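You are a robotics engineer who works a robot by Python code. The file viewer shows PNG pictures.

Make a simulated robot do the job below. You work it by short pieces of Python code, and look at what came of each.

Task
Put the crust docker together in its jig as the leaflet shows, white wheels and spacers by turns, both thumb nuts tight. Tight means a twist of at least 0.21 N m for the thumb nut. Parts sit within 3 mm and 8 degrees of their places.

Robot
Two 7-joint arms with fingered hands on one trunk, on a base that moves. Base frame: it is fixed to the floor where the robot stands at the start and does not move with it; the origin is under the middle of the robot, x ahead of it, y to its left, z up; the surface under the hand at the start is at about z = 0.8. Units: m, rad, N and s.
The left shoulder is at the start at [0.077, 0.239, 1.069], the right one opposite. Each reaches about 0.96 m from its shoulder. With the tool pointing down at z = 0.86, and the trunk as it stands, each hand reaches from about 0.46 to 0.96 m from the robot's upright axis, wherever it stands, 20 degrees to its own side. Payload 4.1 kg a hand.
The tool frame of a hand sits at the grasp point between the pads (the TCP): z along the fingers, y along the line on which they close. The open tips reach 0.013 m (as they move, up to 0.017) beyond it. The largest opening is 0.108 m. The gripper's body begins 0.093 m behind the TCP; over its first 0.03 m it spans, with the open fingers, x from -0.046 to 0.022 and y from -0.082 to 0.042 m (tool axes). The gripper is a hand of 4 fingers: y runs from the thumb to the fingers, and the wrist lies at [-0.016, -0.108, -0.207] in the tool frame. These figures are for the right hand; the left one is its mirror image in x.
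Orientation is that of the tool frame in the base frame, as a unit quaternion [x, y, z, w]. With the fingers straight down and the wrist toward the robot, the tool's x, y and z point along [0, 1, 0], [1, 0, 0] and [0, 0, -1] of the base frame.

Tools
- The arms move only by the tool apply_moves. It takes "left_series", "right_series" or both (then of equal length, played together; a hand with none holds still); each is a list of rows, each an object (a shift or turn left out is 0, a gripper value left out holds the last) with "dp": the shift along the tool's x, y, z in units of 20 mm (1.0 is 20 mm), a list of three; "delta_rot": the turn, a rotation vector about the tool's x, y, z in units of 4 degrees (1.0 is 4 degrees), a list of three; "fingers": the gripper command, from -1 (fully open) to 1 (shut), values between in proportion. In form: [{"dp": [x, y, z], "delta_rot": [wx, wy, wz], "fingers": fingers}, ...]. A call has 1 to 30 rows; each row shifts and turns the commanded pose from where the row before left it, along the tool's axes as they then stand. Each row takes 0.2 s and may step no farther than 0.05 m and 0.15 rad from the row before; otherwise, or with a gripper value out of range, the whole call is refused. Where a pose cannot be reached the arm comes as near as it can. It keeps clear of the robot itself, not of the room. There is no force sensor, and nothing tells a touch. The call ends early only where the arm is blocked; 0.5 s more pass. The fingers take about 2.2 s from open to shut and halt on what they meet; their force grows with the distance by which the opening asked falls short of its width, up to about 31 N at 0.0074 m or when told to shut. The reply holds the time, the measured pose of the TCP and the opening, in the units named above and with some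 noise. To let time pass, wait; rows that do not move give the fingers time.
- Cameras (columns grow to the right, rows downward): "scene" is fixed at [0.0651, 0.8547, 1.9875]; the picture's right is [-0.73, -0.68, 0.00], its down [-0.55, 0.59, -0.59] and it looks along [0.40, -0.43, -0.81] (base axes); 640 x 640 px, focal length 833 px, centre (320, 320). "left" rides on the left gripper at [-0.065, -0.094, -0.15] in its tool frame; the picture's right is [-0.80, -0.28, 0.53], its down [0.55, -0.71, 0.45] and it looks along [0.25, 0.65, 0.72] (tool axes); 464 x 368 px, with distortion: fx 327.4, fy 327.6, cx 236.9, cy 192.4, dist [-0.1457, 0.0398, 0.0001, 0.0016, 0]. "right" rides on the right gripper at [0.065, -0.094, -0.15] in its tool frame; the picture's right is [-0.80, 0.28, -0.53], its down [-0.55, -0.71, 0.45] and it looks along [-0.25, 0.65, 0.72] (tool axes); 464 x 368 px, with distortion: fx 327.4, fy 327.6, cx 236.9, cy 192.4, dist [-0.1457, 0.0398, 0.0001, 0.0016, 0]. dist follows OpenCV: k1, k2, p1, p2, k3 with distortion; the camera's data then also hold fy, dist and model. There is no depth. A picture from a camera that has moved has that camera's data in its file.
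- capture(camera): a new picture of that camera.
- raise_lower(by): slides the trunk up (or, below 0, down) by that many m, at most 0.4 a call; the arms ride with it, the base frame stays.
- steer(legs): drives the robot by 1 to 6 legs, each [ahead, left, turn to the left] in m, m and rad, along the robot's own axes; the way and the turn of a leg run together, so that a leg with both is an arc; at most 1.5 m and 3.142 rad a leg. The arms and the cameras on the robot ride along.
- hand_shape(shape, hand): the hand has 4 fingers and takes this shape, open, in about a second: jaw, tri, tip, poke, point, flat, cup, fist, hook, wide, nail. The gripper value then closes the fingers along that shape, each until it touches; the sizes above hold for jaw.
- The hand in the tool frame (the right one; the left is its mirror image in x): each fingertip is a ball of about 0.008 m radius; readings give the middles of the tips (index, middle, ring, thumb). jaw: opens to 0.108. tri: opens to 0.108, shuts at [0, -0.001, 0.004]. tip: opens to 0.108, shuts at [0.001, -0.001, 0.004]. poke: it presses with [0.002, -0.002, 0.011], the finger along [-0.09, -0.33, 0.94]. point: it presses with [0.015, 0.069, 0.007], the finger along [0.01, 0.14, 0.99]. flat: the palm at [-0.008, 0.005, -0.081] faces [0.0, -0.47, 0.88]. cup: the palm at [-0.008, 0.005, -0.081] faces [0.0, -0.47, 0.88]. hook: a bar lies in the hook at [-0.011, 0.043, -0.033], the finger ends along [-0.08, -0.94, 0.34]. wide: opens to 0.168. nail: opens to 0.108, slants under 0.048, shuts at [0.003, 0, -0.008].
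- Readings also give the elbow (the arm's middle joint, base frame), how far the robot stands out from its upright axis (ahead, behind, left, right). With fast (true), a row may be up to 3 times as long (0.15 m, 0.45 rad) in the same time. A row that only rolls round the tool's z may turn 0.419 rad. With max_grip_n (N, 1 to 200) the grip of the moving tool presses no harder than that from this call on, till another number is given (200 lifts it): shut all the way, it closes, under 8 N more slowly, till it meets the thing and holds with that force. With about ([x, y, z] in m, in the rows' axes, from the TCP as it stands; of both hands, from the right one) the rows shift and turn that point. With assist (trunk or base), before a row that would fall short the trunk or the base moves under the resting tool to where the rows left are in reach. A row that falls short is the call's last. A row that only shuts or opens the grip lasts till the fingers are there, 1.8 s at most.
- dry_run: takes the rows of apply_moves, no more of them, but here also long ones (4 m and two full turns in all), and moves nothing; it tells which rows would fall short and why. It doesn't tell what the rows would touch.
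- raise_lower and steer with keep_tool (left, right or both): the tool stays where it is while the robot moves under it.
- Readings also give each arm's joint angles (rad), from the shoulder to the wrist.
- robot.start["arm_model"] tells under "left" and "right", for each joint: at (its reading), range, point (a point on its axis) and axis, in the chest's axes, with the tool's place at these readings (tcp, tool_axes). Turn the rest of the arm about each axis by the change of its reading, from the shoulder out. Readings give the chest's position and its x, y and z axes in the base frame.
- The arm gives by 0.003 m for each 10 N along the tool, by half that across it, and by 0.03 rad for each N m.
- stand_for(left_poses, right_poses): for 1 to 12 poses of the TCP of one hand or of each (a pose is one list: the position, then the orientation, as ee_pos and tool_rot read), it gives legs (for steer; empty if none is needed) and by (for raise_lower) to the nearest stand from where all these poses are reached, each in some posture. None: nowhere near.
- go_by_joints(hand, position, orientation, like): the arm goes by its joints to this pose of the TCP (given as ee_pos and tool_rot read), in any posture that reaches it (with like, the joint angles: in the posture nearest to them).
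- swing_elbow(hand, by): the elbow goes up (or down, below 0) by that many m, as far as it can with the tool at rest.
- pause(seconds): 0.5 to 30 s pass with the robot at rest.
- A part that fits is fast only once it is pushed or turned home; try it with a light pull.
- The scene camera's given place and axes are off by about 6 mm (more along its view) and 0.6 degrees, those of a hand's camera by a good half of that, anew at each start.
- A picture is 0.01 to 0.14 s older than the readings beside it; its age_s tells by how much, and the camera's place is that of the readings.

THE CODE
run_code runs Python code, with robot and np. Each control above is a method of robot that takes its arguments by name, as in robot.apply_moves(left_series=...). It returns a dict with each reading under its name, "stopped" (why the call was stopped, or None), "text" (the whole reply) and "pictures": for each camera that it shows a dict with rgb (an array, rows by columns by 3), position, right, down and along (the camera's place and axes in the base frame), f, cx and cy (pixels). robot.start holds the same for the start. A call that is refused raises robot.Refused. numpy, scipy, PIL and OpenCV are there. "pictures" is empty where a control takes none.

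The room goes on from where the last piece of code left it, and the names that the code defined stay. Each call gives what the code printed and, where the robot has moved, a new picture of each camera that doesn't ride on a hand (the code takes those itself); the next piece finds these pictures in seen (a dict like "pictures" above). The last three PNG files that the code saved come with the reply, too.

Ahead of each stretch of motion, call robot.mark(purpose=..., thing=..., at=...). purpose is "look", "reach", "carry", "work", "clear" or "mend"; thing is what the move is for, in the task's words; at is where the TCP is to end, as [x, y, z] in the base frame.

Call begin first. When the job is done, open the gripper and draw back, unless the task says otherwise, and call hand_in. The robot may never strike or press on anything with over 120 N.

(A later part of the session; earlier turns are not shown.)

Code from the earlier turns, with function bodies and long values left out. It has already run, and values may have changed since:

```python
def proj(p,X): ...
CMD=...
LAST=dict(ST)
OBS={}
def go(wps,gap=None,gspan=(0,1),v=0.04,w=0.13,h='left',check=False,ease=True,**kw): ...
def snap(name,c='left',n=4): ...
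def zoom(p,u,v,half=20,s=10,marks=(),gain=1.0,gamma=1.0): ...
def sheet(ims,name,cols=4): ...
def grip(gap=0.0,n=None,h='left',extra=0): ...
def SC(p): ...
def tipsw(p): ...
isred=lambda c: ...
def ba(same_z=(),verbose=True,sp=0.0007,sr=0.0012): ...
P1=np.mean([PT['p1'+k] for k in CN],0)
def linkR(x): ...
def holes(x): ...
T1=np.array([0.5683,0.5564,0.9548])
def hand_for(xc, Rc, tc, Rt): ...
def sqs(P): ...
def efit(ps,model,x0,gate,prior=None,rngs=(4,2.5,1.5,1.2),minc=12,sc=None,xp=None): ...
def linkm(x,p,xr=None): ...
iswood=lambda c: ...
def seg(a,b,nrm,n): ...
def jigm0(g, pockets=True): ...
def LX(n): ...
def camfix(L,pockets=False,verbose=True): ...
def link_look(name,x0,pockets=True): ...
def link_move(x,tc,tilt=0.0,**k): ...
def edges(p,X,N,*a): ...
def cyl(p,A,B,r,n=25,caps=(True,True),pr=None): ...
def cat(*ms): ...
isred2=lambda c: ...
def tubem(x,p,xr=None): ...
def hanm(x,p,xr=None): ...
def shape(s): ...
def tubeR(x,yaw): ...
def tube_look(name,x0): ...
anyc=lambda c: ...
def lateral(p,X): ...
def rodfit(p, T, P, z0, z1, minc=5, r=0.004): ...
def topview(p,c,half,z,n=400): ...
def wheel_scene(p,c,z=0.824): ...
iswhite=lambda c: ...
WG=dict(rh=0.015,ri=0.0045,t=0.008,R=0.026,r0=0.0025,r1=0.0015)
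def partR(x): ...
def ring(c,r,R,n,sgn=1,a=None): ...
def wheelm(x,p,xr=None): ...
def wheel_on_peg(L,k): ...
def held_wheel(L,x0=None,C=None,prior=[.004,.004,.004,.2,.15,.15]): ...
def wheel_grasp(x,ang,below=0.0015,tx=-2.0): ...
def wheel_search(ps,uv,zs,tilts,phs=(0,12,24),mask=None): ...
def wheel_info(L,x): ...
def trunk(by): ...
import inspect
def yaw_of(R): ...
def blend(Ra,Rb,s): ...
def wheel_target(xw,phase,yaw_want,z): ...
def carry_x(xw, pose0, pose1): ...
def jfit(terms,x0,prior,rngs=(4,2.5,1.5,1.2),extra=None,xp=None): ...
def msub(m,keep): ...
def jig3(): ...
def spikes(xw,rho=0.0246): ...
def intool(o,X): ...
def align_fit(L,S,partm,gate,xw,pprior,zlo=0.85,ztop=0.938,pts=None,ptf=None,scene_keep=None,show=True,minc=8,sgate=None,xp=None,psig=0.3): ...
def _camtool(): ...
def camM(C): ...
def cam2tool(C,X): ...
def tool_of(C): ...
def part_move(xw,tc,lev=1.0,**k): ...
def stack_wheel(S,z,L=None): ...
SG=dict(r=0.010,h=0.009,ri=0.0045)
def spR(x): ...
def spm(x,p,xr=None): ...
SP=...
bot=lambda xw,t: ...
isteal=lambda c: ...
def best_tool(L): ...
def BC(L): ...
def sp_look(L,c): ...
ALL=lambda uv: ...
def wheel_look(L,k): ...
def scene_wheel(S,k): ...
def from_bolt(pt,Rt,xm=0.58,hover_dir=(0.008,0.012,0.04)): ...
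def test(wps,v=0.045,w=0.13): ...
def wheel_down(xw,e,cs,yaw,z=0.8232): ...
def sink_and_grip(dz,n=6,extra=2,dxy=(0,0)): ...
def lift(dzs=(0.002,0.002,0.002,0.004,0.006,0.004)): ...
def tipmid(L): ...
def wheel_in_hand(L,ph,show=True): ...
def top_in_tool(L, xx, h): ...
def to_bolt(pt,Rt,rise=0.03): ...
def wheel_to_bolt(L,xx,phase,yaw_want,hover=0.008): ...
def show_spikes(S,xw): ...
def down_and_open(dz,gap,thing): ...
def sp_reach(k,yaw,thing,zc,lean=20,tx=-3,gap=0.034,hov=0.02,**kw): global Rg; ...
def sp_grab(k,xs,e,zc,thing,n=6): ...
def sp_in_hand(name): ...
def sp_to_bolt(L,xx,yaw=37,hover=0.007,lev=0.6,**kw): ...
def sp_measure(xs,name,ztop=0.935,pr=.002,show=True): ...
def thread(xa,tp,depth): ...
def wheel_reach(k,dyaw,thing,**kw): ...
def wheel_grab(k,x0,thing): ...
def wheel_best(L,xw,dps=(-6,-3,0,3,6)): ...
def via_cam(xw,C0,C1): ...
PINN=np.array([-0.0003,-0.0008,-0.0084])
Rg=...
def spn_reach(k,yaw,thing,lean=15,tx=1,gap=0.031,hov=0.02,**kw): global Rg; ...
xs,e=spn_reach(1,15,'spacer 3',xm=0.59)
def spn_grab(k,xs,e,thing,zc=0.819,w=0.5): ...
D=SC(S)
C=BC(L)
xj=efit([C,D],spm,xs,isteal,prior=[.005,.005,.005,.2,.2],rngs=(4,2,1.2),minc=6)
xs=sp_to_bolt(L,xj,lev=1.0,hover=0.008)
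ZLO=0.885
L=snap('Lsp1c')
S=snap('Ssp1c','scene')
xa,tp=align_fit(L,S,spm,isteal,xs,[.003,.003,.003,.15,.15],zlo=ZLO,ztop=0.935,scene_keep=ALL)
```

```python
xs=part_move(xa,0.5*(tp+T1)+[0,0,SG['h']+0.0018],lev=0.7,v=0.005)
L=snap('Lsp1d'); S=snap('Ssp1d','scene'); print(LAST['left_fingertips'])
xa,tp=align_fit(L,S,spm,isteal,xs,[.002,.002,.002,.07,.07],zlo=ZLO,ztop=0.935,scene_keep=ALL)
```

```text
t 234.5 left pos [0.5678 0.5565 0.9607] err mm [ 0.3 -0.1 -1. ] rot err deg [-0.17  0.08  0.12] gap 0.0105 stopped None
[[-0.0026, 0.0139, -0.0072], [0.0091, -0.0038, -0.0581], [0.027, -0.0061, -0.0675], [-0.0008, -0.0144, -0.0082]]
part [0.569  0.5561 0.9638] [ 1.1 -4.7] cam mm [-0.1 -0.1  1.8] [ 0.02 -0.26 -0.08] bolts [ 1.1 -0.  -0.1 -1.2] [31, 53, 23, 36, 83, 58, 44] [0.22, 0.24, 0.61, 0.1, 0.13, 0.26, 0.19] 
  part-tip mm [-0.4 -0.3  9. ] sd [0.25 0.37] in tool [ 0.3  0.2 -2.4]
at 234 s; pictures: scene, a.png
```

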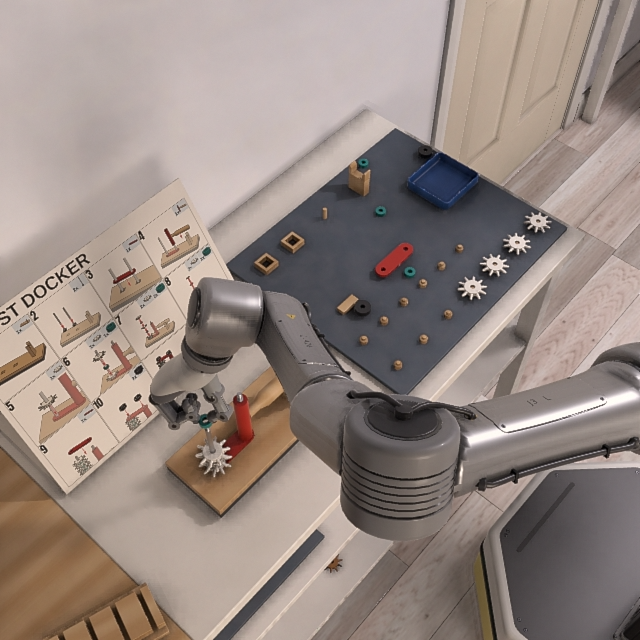

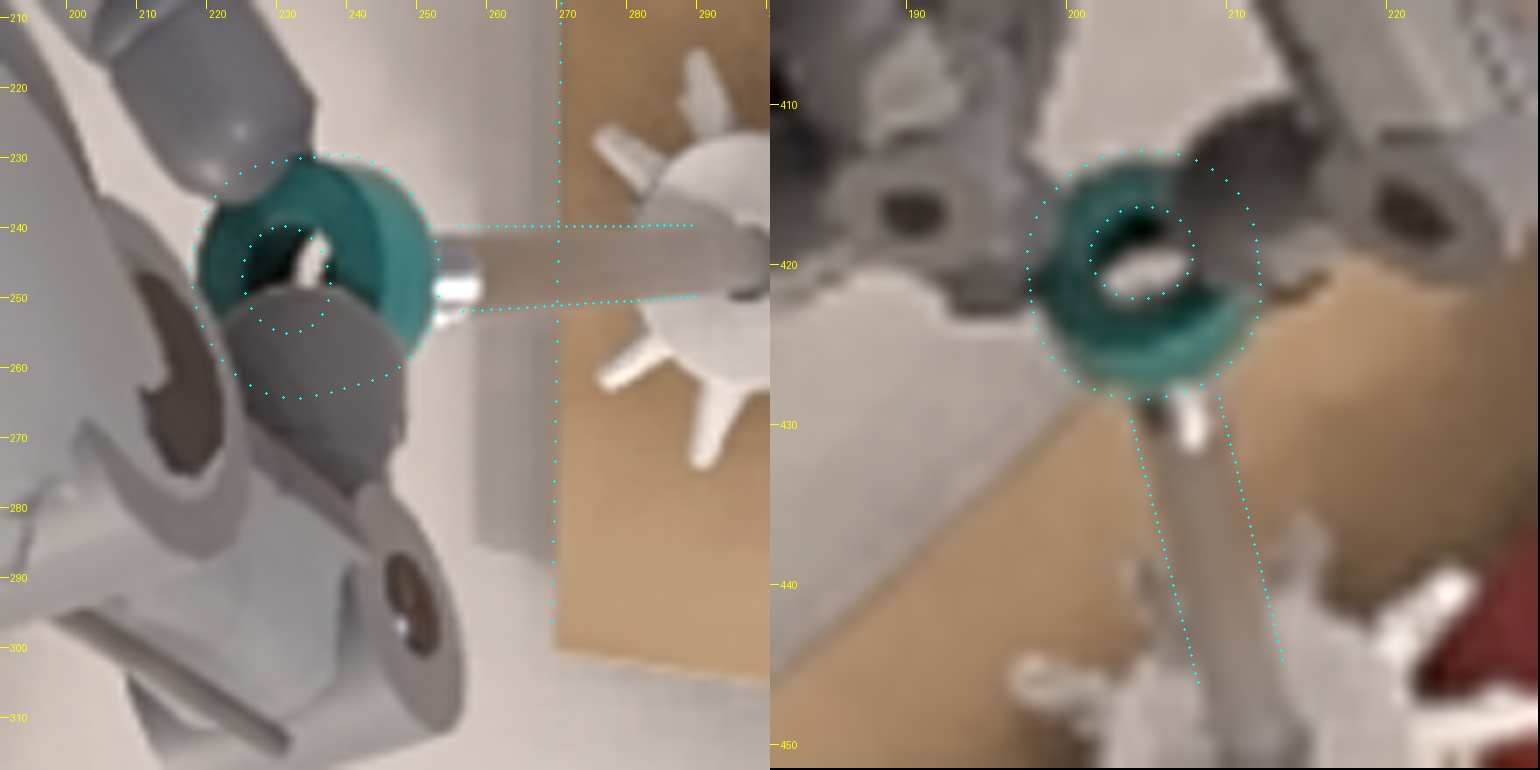

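```python
C=align_fit.C
bc=xa[:3]-spR(xa)[:,2]*SG['h']; print('bottom centre px',proj(C,bc),'top',proj(C,xa[:3]),'tip',proj(C,tp),'bottom-tip',(bc-tp)*1e3)
im=L['rgb'].astype(float)
for u in(255,261,264,267,273,277):
    col=im[234:259,u-1:u+2].mean(1); g=np.linalg.norm(np.diff(col,axis=0),axis=1); print(u,np.round(g).astype(int))
print(np.arange(234,258)+.5)
sheet([zoom(L,248,245,26,18,gamma=.8,marks=[proj(C,bc),proj(C,tp),proj(C,cyl(C,P1+(tp-P1)*0.5,tp,0.004,n=12)[0])])],'a.png')
```

```text
bottom centre px [239.4383 246.0478] top [231.4333 247.5956] tip [239.6228 246.4814] bottom-tip [ 0.2817 -0.1177  0.3895]
255 [  6   4   2   1   5   5  68  60   4   5   4  16  89 160   6  31 141  51  63  67  24   5   3   0]
261 [ 2  1  2  3  2  2 26 27  6  3  1  1  2  7  4  5  8 22 20  3  4  1  2  1]
264 [ 1  1  1  3  1  3 24 22  6  2  1  2  3  4  3  5 10 19 13  3  2  0  0  3]
267 [ 1  1  2  1  2  3 14 14  5  1  1  2  4  3  3  8 13 14  5  2  3  5  1  2]
273 [ 2  3  0  2  3  7  6  5  3  1  1  3  3  4  6  7 14 16  8  2  3  2  1  3]
277 [ 3  1  3  2  3 11 10  3  2  0  2  2  5  3  6  5 13  6  6  3  1  1  2  6]
[234.5 235.5 236.5 237.5 238.5 239.5 240.5 241.5 242.5 243.5 244.5 245.5 246.5 247.5 248.5 249.5 250.5 251.5 252.5 253.5 254.5 255.5 256.5 257.5]
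at 234 s; pictures: a.png
```

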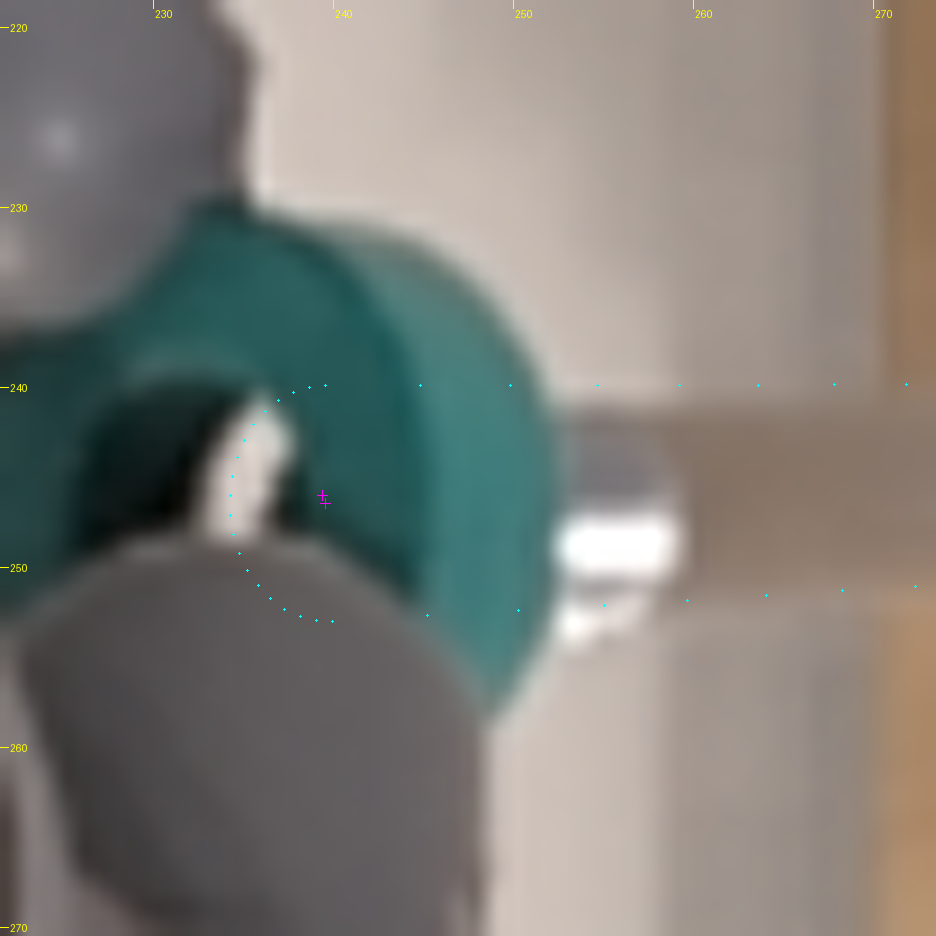

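```python
xs=thread(xa,xa[:3]+[-0.0001,0.0001,0],0.0112)
L=snap('Lsp1e'); S=snap('Ssp1e','scene')
xa,tp=align_fit(L,S,spm,isteal,xs,[.002,.002,.002,.07,.07],zlo=ZLO,ztop=0.925,scene_keep=ALL)
```

```text
t 235.8 left pos [0.567  0.5566 0.9505] err mm [-0.4 -0.1  0. ] rot err deg [-0.07  0.03  0.11] gap 0.0105 stopped None
  tips [-0.0026, 0.0139, -0.0072] [-0.0008, -0.0144, -0.0082]
part [0.5687 0.5553 0.9537] [-1.8  3.7] cam mm [ 1.7 -2.   1.2] [ 0.07 -0.34 -0.03] bolts [ 0.8  0.3 -0.5 -0.6] [35, 57, 38, 31, 83, 58, 39] [0.3, 0.22, 0.51, 0.36, 0.11, 0.39, 0.3] 
  part-tip mm [-0.3 -1.5 -1.1] sd [0.25 0.44] in tool [ 0.4  1.  -2. ]
at 236 s; pictures: scene, a.png
```

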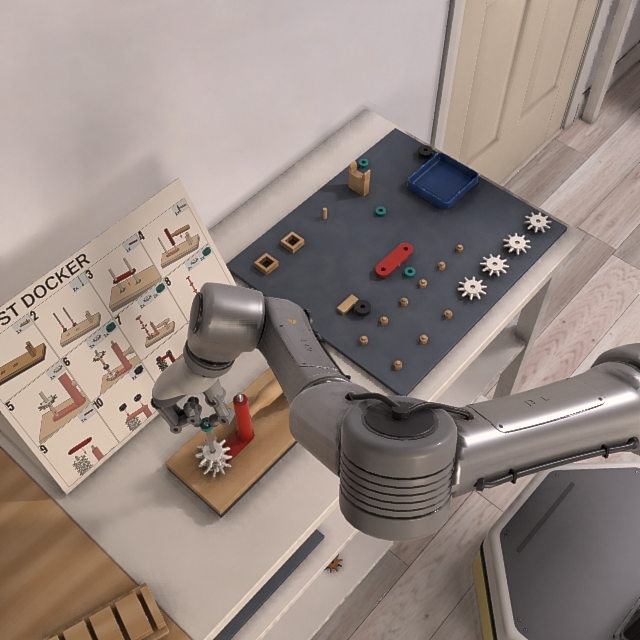

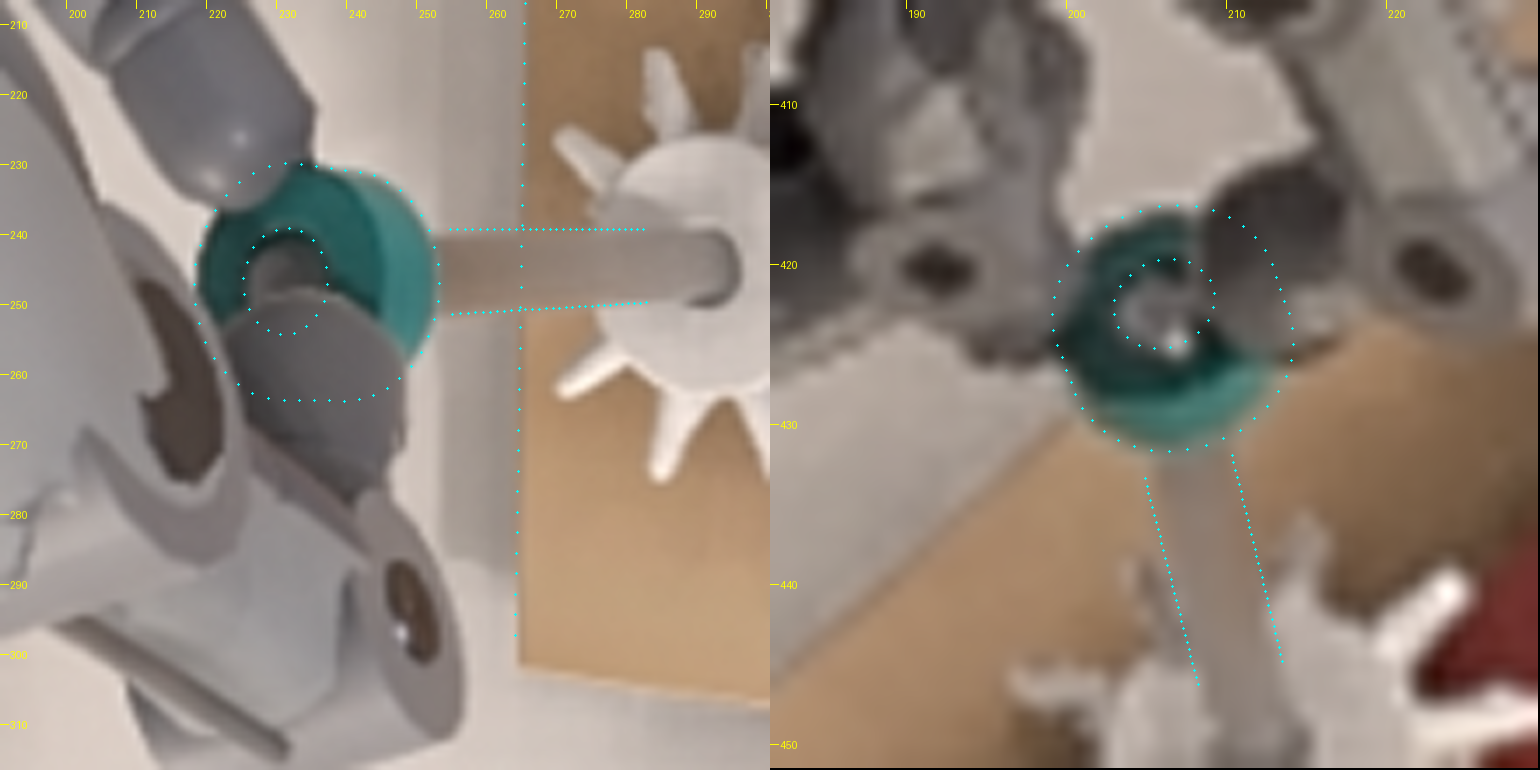

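```python
robot.mark(purpose='clear',thing='spacer 3',at=list(CMD['left'][0]+[0,0,0.04]))
shape('tip')
S=snap('Ssp1f','scene'); L=snap('Lsp1f'); sheet([zoom(S,212,445,40,10,gamma=.8),zoom(L,280,250,60,7,gamma=.8)],'b.png')
xx=efit([SC(S)],spm,np.r_[P1[:2],0.879,0,0],isteal,prior=[.0005,.0005,.004,1e-3,1e-3]); print('spacer top',xx[:3],efit.rms,efit.n)
assert abs(xx[2]-0.879)<0.003 and efit.n[0]>25
src=inspect.getsource(wheel_reach).replace("check=True)","check=True,max_grip_n=30)"); exec(src); WR_SRC=src
x0=wheel_reach(4,-18,'white wheel 4')
```

```text
t 236.7 left pos [0.567  0.5567 0.9506] err mm [-0.4 -0.   0.1] rot err deg [-0.22 -0.02  0.13] gap 0.1053 stopped None
spacer top [0.5695 0.5565 0.8793] 0.24 [56]
t 241.3 left pos [0.488  0.0103 0.8386] err mm [ 1.4 -0.7 -2.4] rot err deg [0.05 0.19 0.22] gap 0.0517 stopped None
wheel [0.4857 0.0112 0.826 ] 13.3 0.13 [135] cmd-best [-0.7  0.5  1.4]
[1.426, 0.625, -1.918, 2.313, 0.454, -1.463, 2.189]
t 242.6 left pos [0.4877 0.0099 0.8231] err mm [ 2.2 -0.5  0.3] rot err deg [0.05 0.19 0.05] gap 0.0518 stopped None
[[-0.0003, 0.0333, 0.0043], [0.0101, -0.004, -0.0505], [0.0277, -0.0083, -0.0595], [0.003, -0.034, 0.0023]]
wheel [0.4864 0.0122 0.826 ] 13.3 0.16 [127] cmd-best [-1.3  0.1 -0.3]
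mid [0.4864 0.0122 0.8223] normal [-0. -0.  1.] tips in wheel frame [array([ 32.3, -13.1,  -3. ]), array([-30.7,  10.7,  -2. ])]
low spikes [[0.4625, 0.0066, 0.8223], [0.4638, 0.0217, 0.8223], [0.4704, -0.0064, 0.8223]]
at 243 s; pictures: scene, b.png, a.png
```

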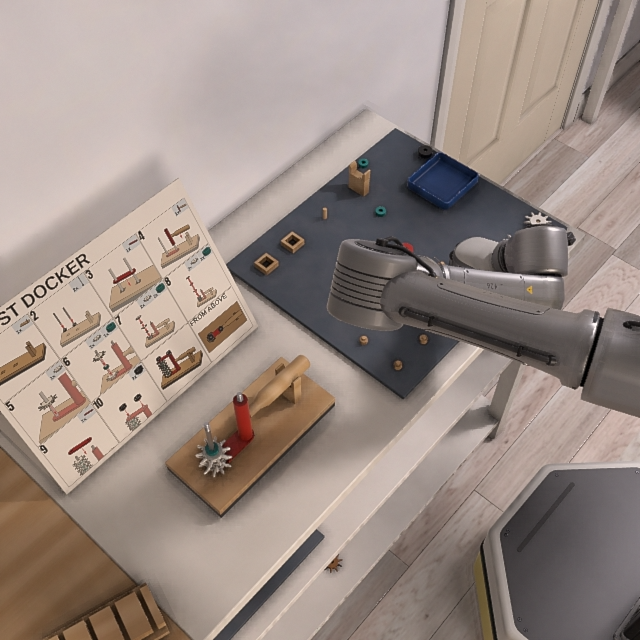

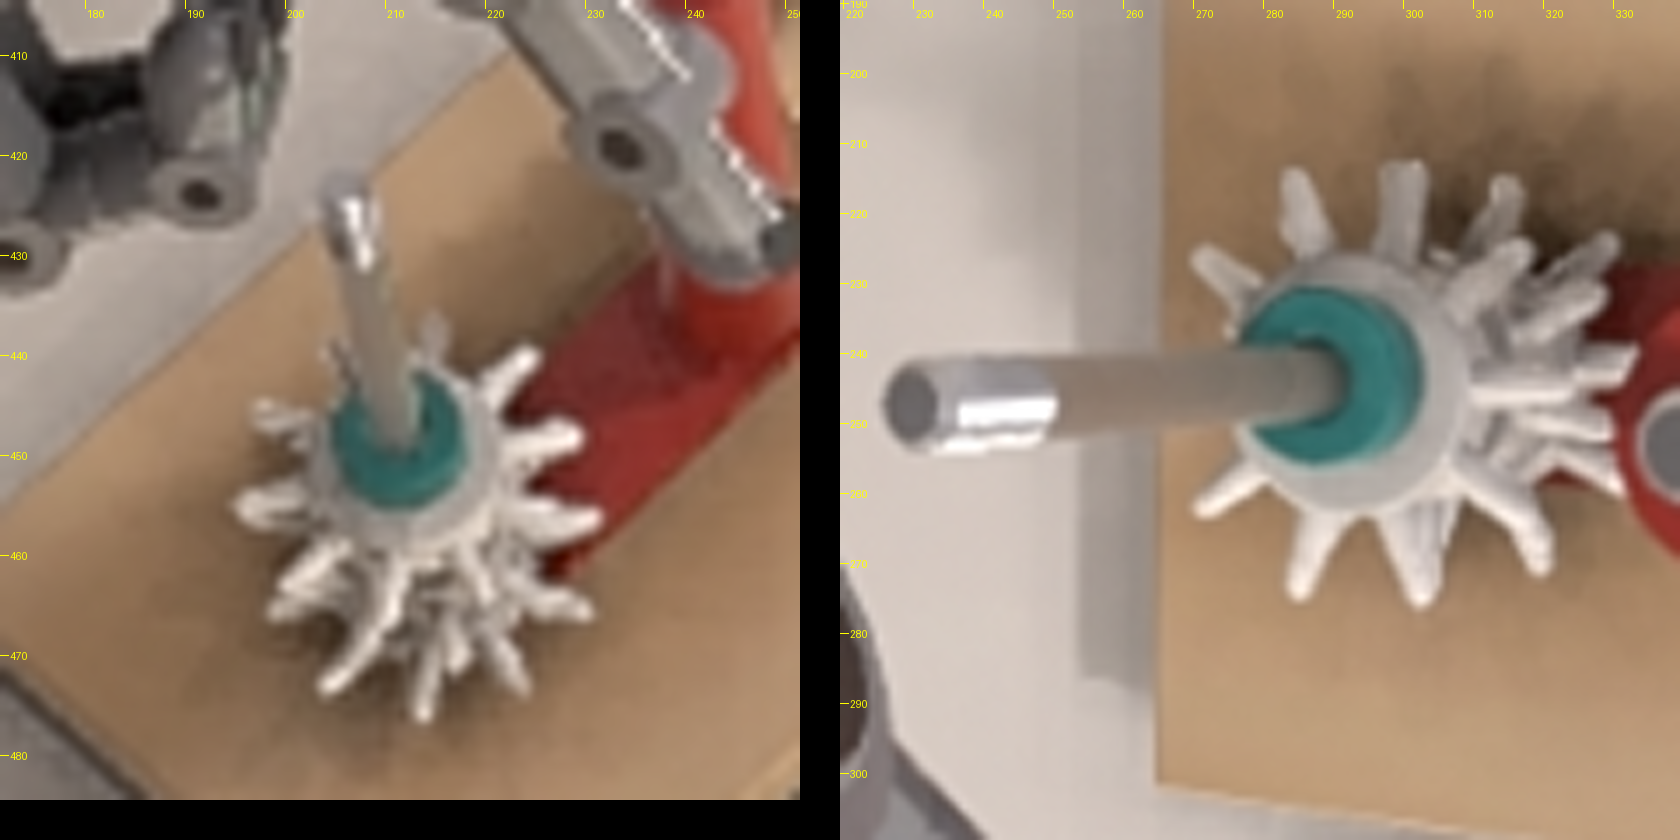

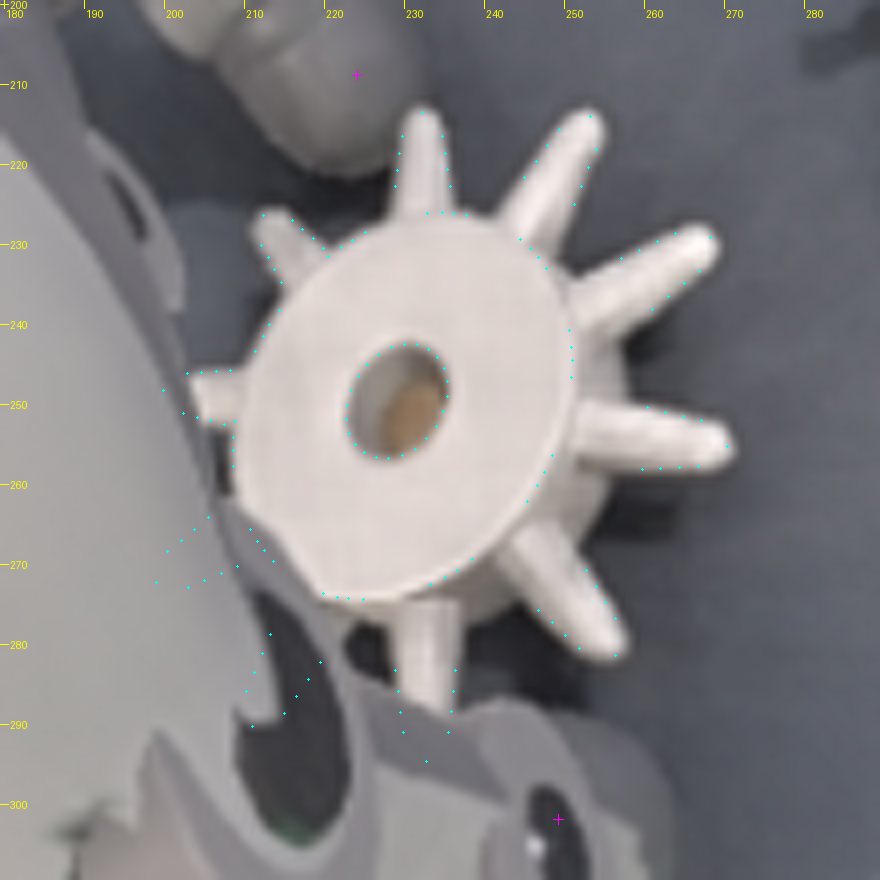

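```python
def wheel_grab(k,x0,thing):
    grip(0.016,n=6,extra=2)
    robot.mark(purpose='carry',thing=thing,at=[0.568,0.556,0.965])
    lift()
    L=snap('Lw%dd'%k); return L,wheel_in_hand(L,np.degrees(x0[3]))
L,x2=wheel_grab(4,x0,'white wheel 4')
```

```text
t 243.9 left pos [0.4865 0.0094 0.8229] err mm [ 1.  -1.   0.1] rot err deg [0.06 0.51 0.13] gap 0.0321 stopped None
  tips [[0.0001, 0.0202, 0.0038], [0.0093, -0.0042, -0.0562], [0.027, -0.0065, -0.0656], [0.0022, -0.0274, 0.0034]]
t 245.6 left pos [0.4876 0.0103 0.8431] err mm [ 2.1 -0.1  0.3] rot err deg [-0.03  0.27  0.21] gap 0.0321 stopped None
  tips [0.0002, 0.0212, 0.0037] [0.0024, -0.0262, 0.0028]
held [0.4847 0.011  0.85  ] [11.7  1.6 -2.1] 0.14 [115] mid in tool [ 0.4 -2.  -3.4] tipmid [ 1.3 -2.5  3.3] normal in tool [-0.03 -0.02 -1.  ]
at 246 s; pictures: scene, b.png
```

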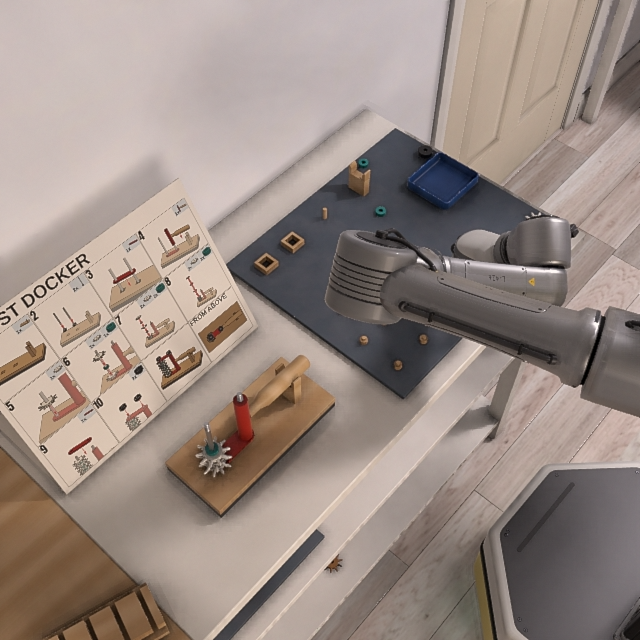

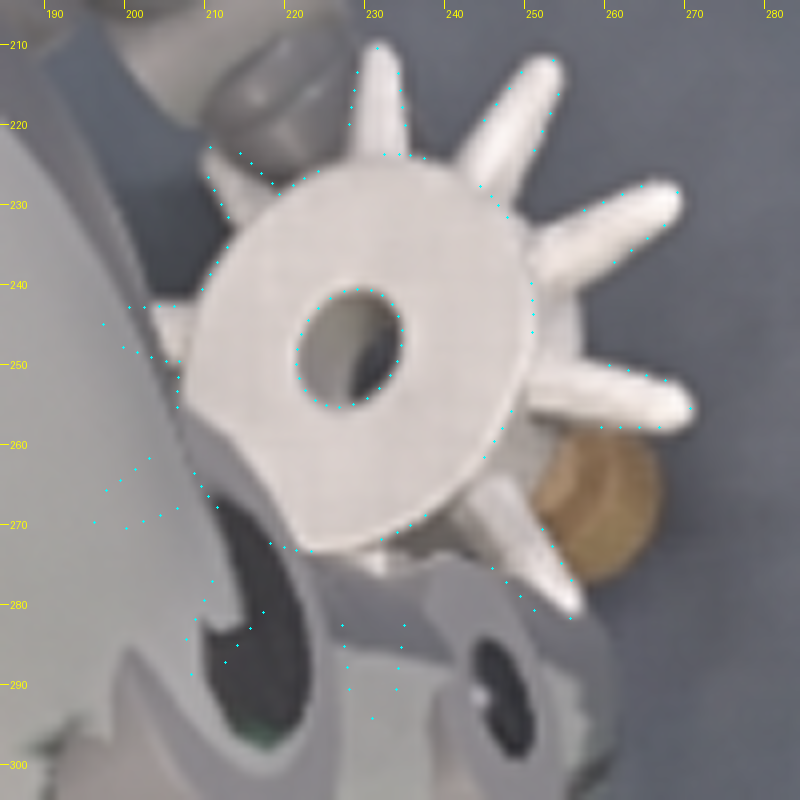

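```python
ET1=np.array([-0.0003,-0.0008,0.0])
HELD=(x2.copy(),BC(L))
def wheel_measure(name,pts=None,ztop=0.933,ymid=0.002,show=True):
    if 'L'+name not in OBS: snap('L'+name); snap('S'+name,'scene')
    L=OBS['L'+name]; S=OBS['S'+name]; xr=via_cam(HELD[0],HELD[1],BC(L))
    xa,tp=align_fit(L,S,wheelm,iswhite,xr,[.003,.003,.003,.015,.015,.015],zlo=ZLO,ztop=ztop,pts=pts,ptf=spikes,minc=6,ymid=ymid if pts is None else None,show=show)
    print('  part-T1 mm',((xa[:3]-T1)*1e3).round(1),'tipmid',tipmid(L)[1])
    if show: show_spikes(S,xa)
    return xa,tp
xw=wheel_to_bolt(L,x2,5,35,hover=0.007)
ZLO=0.895
xa,tp=wheel_measure('w4e')
```

```text
yaw 24.63374779763386 Xt [-0.0001 -0.0026 -0.0079]
t 250.0 left pos [0.5698 0.5555 0.9616] err mm [-0.5 -1.   0.3] rot err deg [0.02 0.02 0.1 ] gap 0.032 stopped None
part [0.5702 0.5569 0.9675] [40.7 -0.5 -0.4] cam mm [ 0.7 -0.7  0.3] [-0.17 -0.18  0.06] bolts [ 0.9 -0.  -0.1 -0.5] [107, 44, 25, 31, 80, 59] [0.4, 0.23, 0.28, 0.17, 0.17, 0.3] [-0.]
  part-tip mm [ 1.1  0.5 12.7] sd [0.37 0.59] in tool [ 0.9 -0.4 -6.4]
  part-T1 mm [ 1.9  0.5 12.7] tipmid -0.0023
[[207.2, 434.2], [196.3, 433.9], [216.8, 428.8], [188.3, 427.9]]
at 250 s; pictures: scene, a.png, b.png
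```

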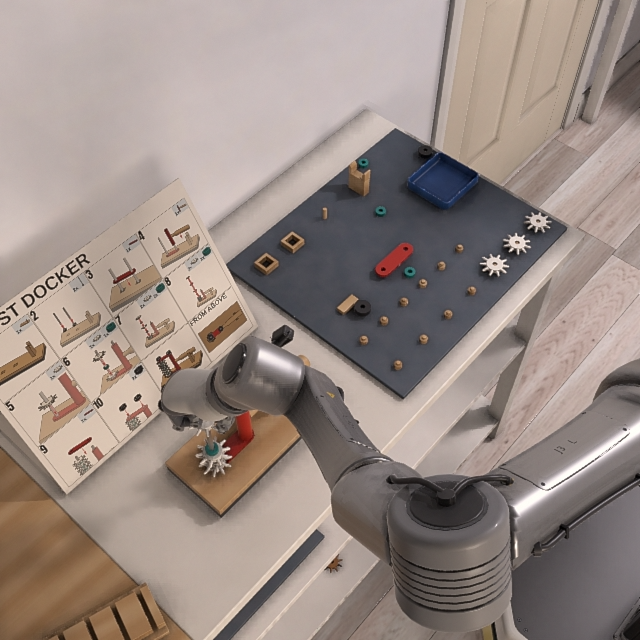

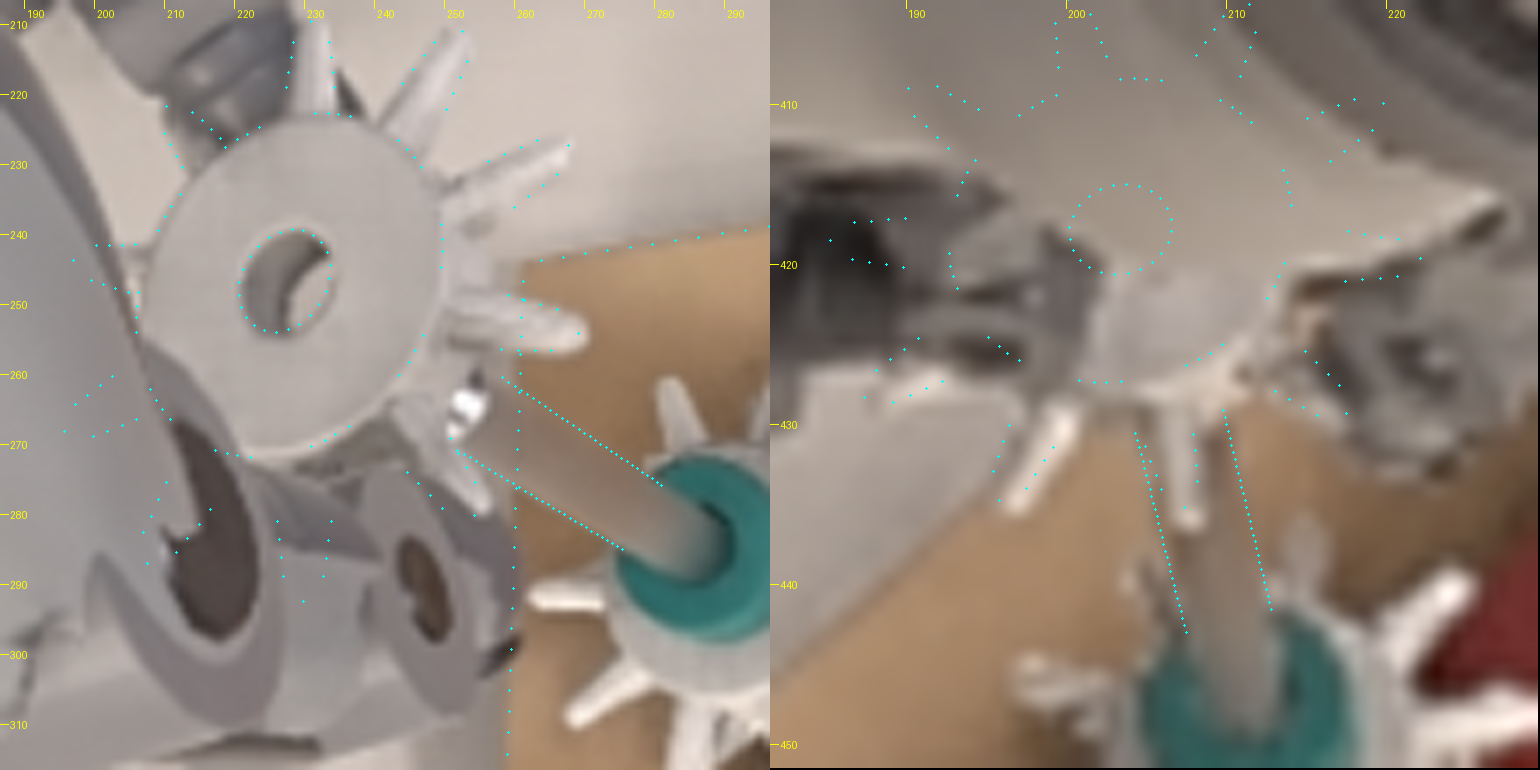

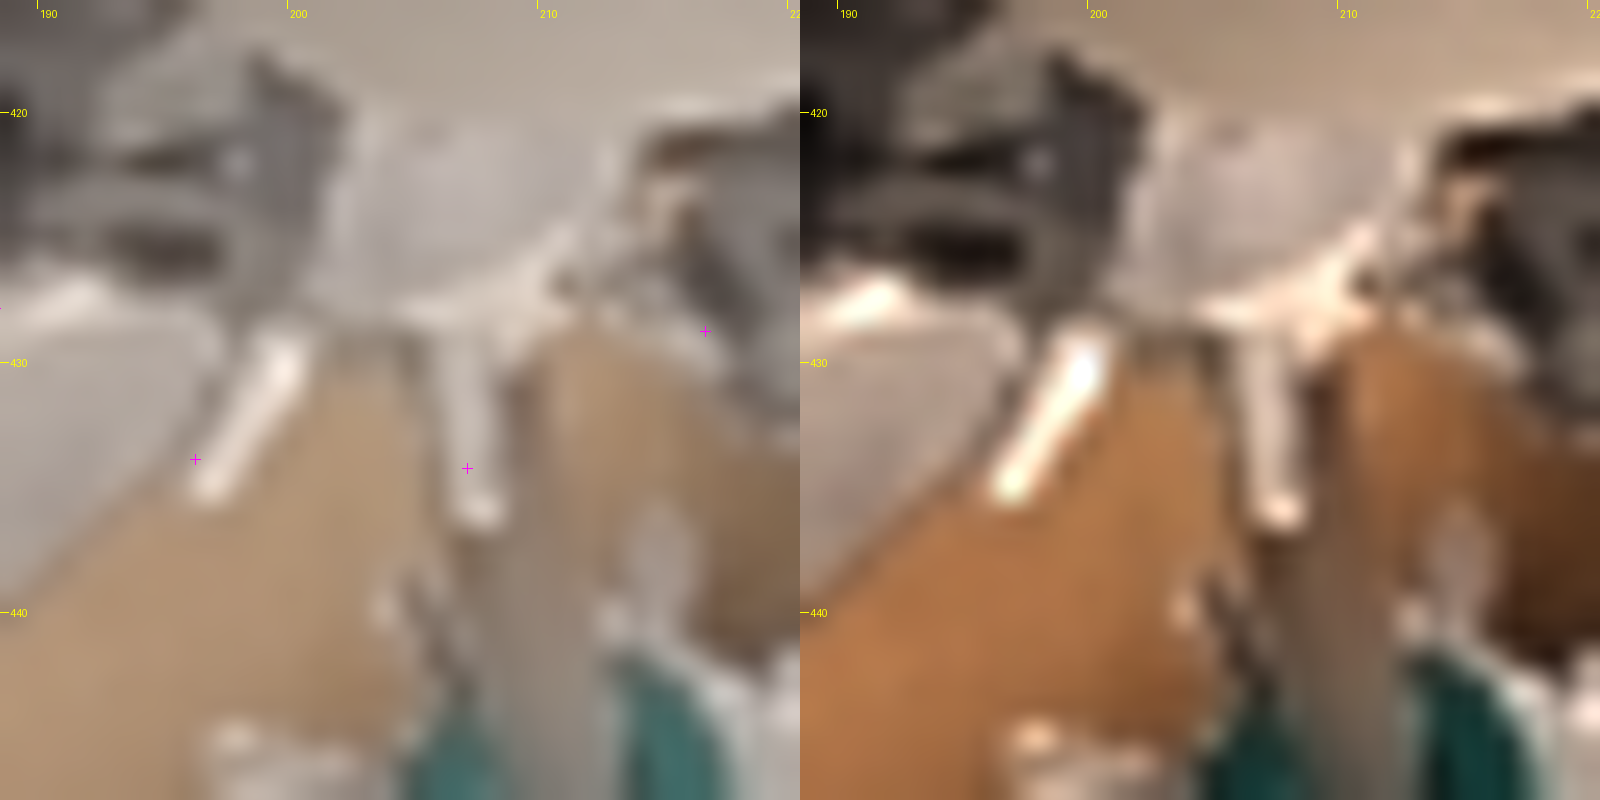

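```python
xb,tp=wheel_measure('w4e',pts=[(196.9,434.7),(207.6,435.6)],show=False)
ym=cam2tool(align_fit.C,xb[:3]-partR(xb)[:,2]*0.004)[1]-tipmid(OBS['Lw4e'])[1]; print('ym',ym)
x3=part_move(xb,0.6*tp+0.4*T1+[0,0,WG['t']+0.0018],lev=0.0,v=0.005)
xa,tp=wheel_measure('w4f',ymid=ym)
```

```text
part [0.5695 0.5572 0.9667] [40.8 -0.8 -1.1] cam mm [ 0.2 -0.2 -0.7] [-0.16 -0.5   0.08] bolts [ 0.3  0.4 -0.9 -0.2] [109, 46, 22, 31, 80, 60] [0.43, 0.18, 0.38, 0.12, 0.2, 0.33] [-0.3 -0.  -0.1 -0.5]
  part-tip mm [ 0.9  0.4 11.9] sd [0.24 0.31] in tool [ 0.7 -0.7 -6.6]
  part-T1 mm [ 1.2  0.8 11.9] tipmid -0.0023
ym 0.0017105422663741994
t 250.6 left pos [0.5689 0.555  0.9579] err mm [-0.3 -0.9 -0.7] rot err deg [0.02 0.02 0.1 ] gap 0.032 stopped None
part [0.5695 0.556  0.965 ] [41.   0.1 -1.3] cam mm [ 1.7 -0.5  1.4] [-0.03 -0.33 -0.  ] bolts [0.7 0.2 0.9 0.2] [108, 49, 37, 28, 74, 59] [0.38, 0.22, 0.3, 0.33, 0.14, 0.29] [-0.1]
  part-tip mm [ 0.5 -0.5 10.2] sd [0.37 0.58] in tool [ 0.6 -0.8 -6.7]
  part-T1 mm [ 1.2 -0.4 10.2] tipmid -0.0023
[[208.3, 435.0], [197.4, 434.7], [217.8, 429.6], [189.4, 428.6]]
at 251 s; pictures: scene, a.png, b.png
```

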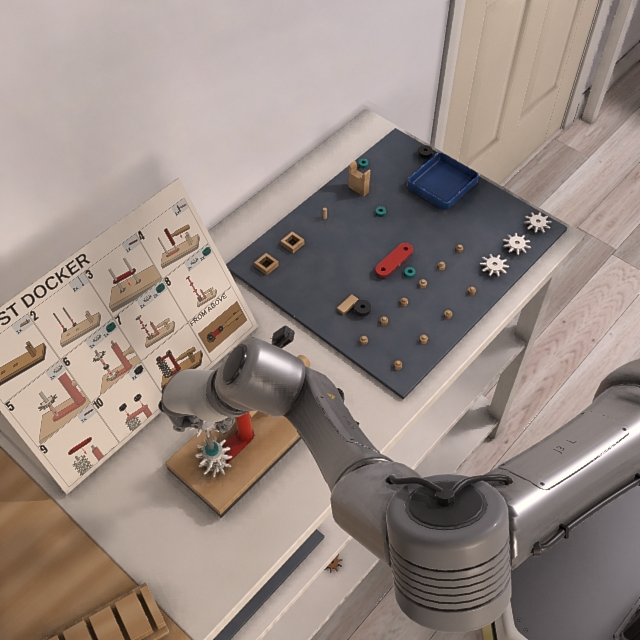

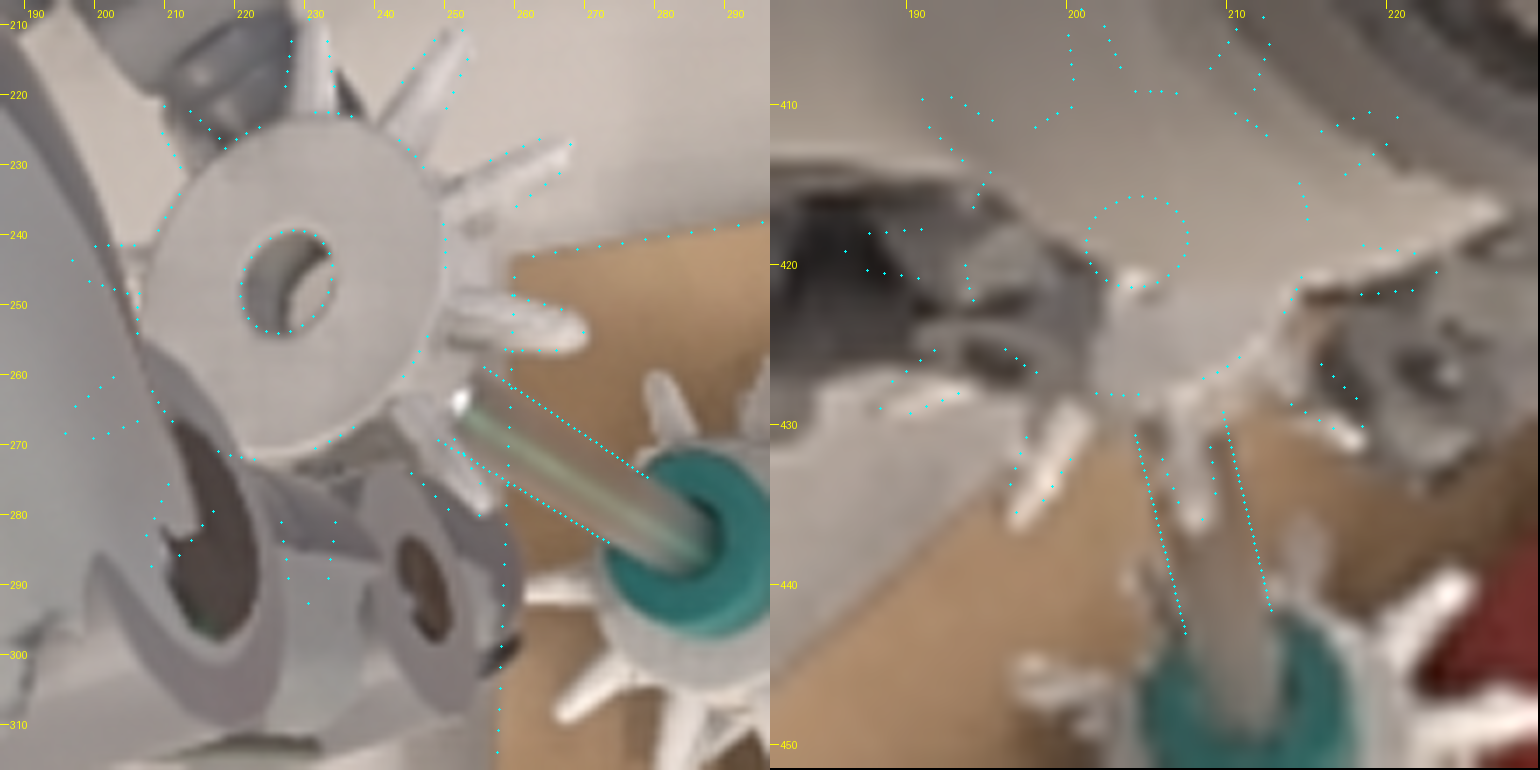

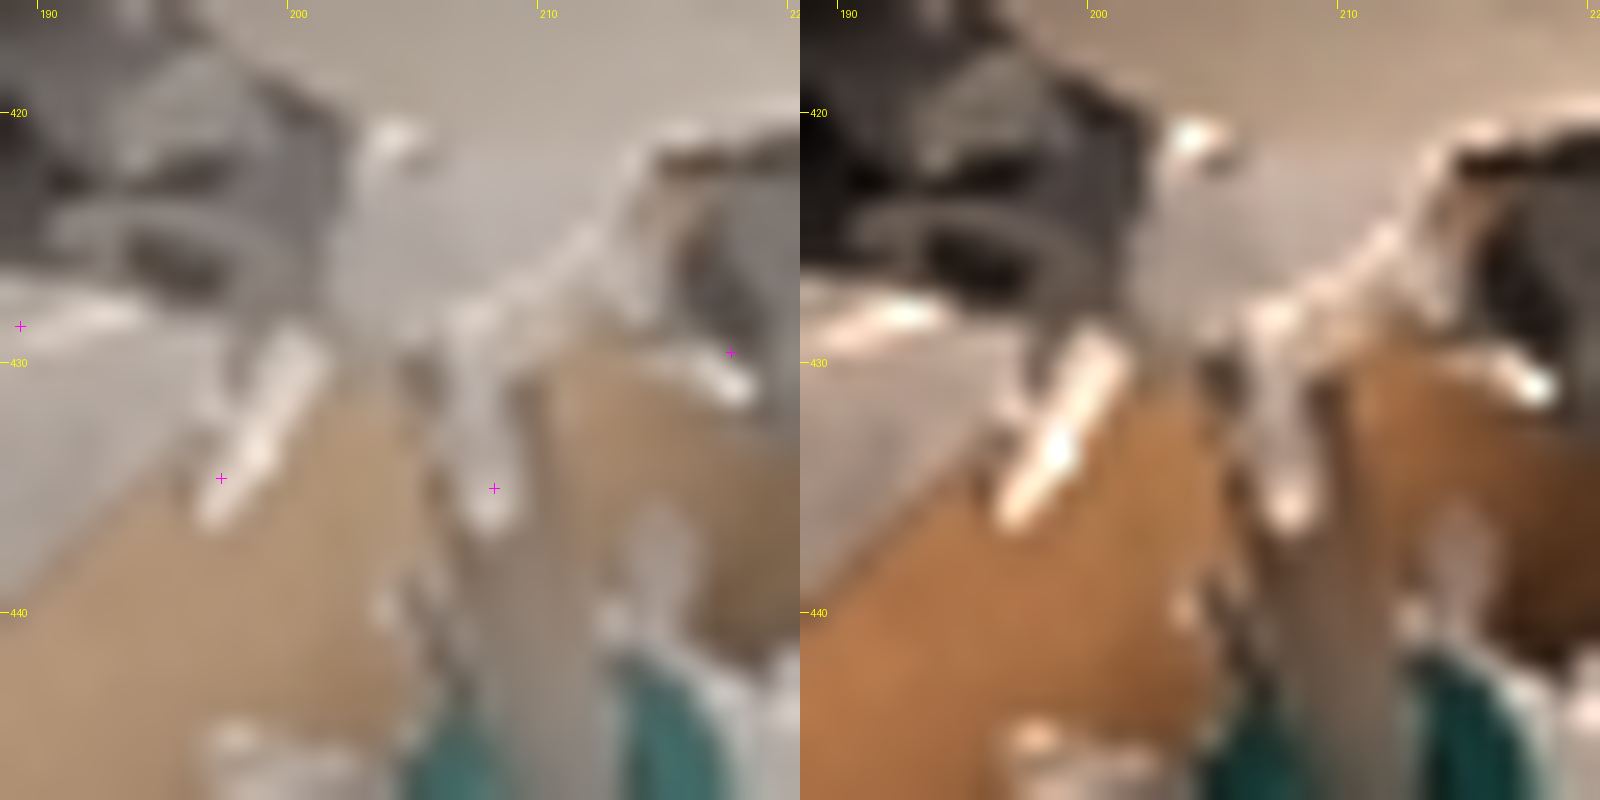

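```python
xb,tp=wheel_measure('w4f',pts=[(197.1,435.6),(208.1,435.9)],show=False)
x4=thread(xb,0.7*tp+0.3*T1,0.015)
xa,tp=wheel_measure('w4g',ztop=0.92,ymid=ym)
```

```text
part [0.5695 0.5568 0.964 ] [41.  -0.2 -1.5] cam mm [1.6 0.1 0.6] [-0.09 -0.45  0.02] bolts [0.4 0.4 0.6 0.7] [107, 49, 38, 28, 76, 60] [0.37, 0.22, 0.34, 0.35, 0.2, 0.24] [ 0.  -0.2 -0.1 -0.1]
  part-tip mm [0.8 0.  9.2] sd [0.24 0.3 ] in tool [ 0.7 -0.7 -6.5]
  part-T1 mm [1.2 0.4 9.2] tipmid -0.0023
t 252.0 left pos [0.5669 0.5558 0.9429] err mm [-1.5 -0.  -0.7] rot err deg [0.02 0.02 0.1 ] gap 0.032 stopped None
  tips [-0.0003, 0.0199, 0.0041] [0.0012, -0.0245, 0.0032]
part [0.5679 0.5554 0.9509] [41.   0.3 -1.1] cam mm [1.1 0.1 1.4] [-0.09 -0.04  0.2 ] bolts [ 0.7  1.6 -0.4 -0.5] [102, 52, 35, 28, 58, 60] [0.35, 0.39, 0.39, 0.19, 0.19, 0.27] [-0.1]
  part-tip mm [-1.1 -2.6 -3.9] sd [0.36 0.58] in tool [ 0.5 -0.8 -6.9]
  part-T1 mm [-0.4 -1.  -3.9] tipmid -0.0023
[[210.5, 440.1], [199.7, 439.7], [219.9, 434.7], [191.8, 433.7]]
at 252 s; pictures: scene, a.png, b.png
```

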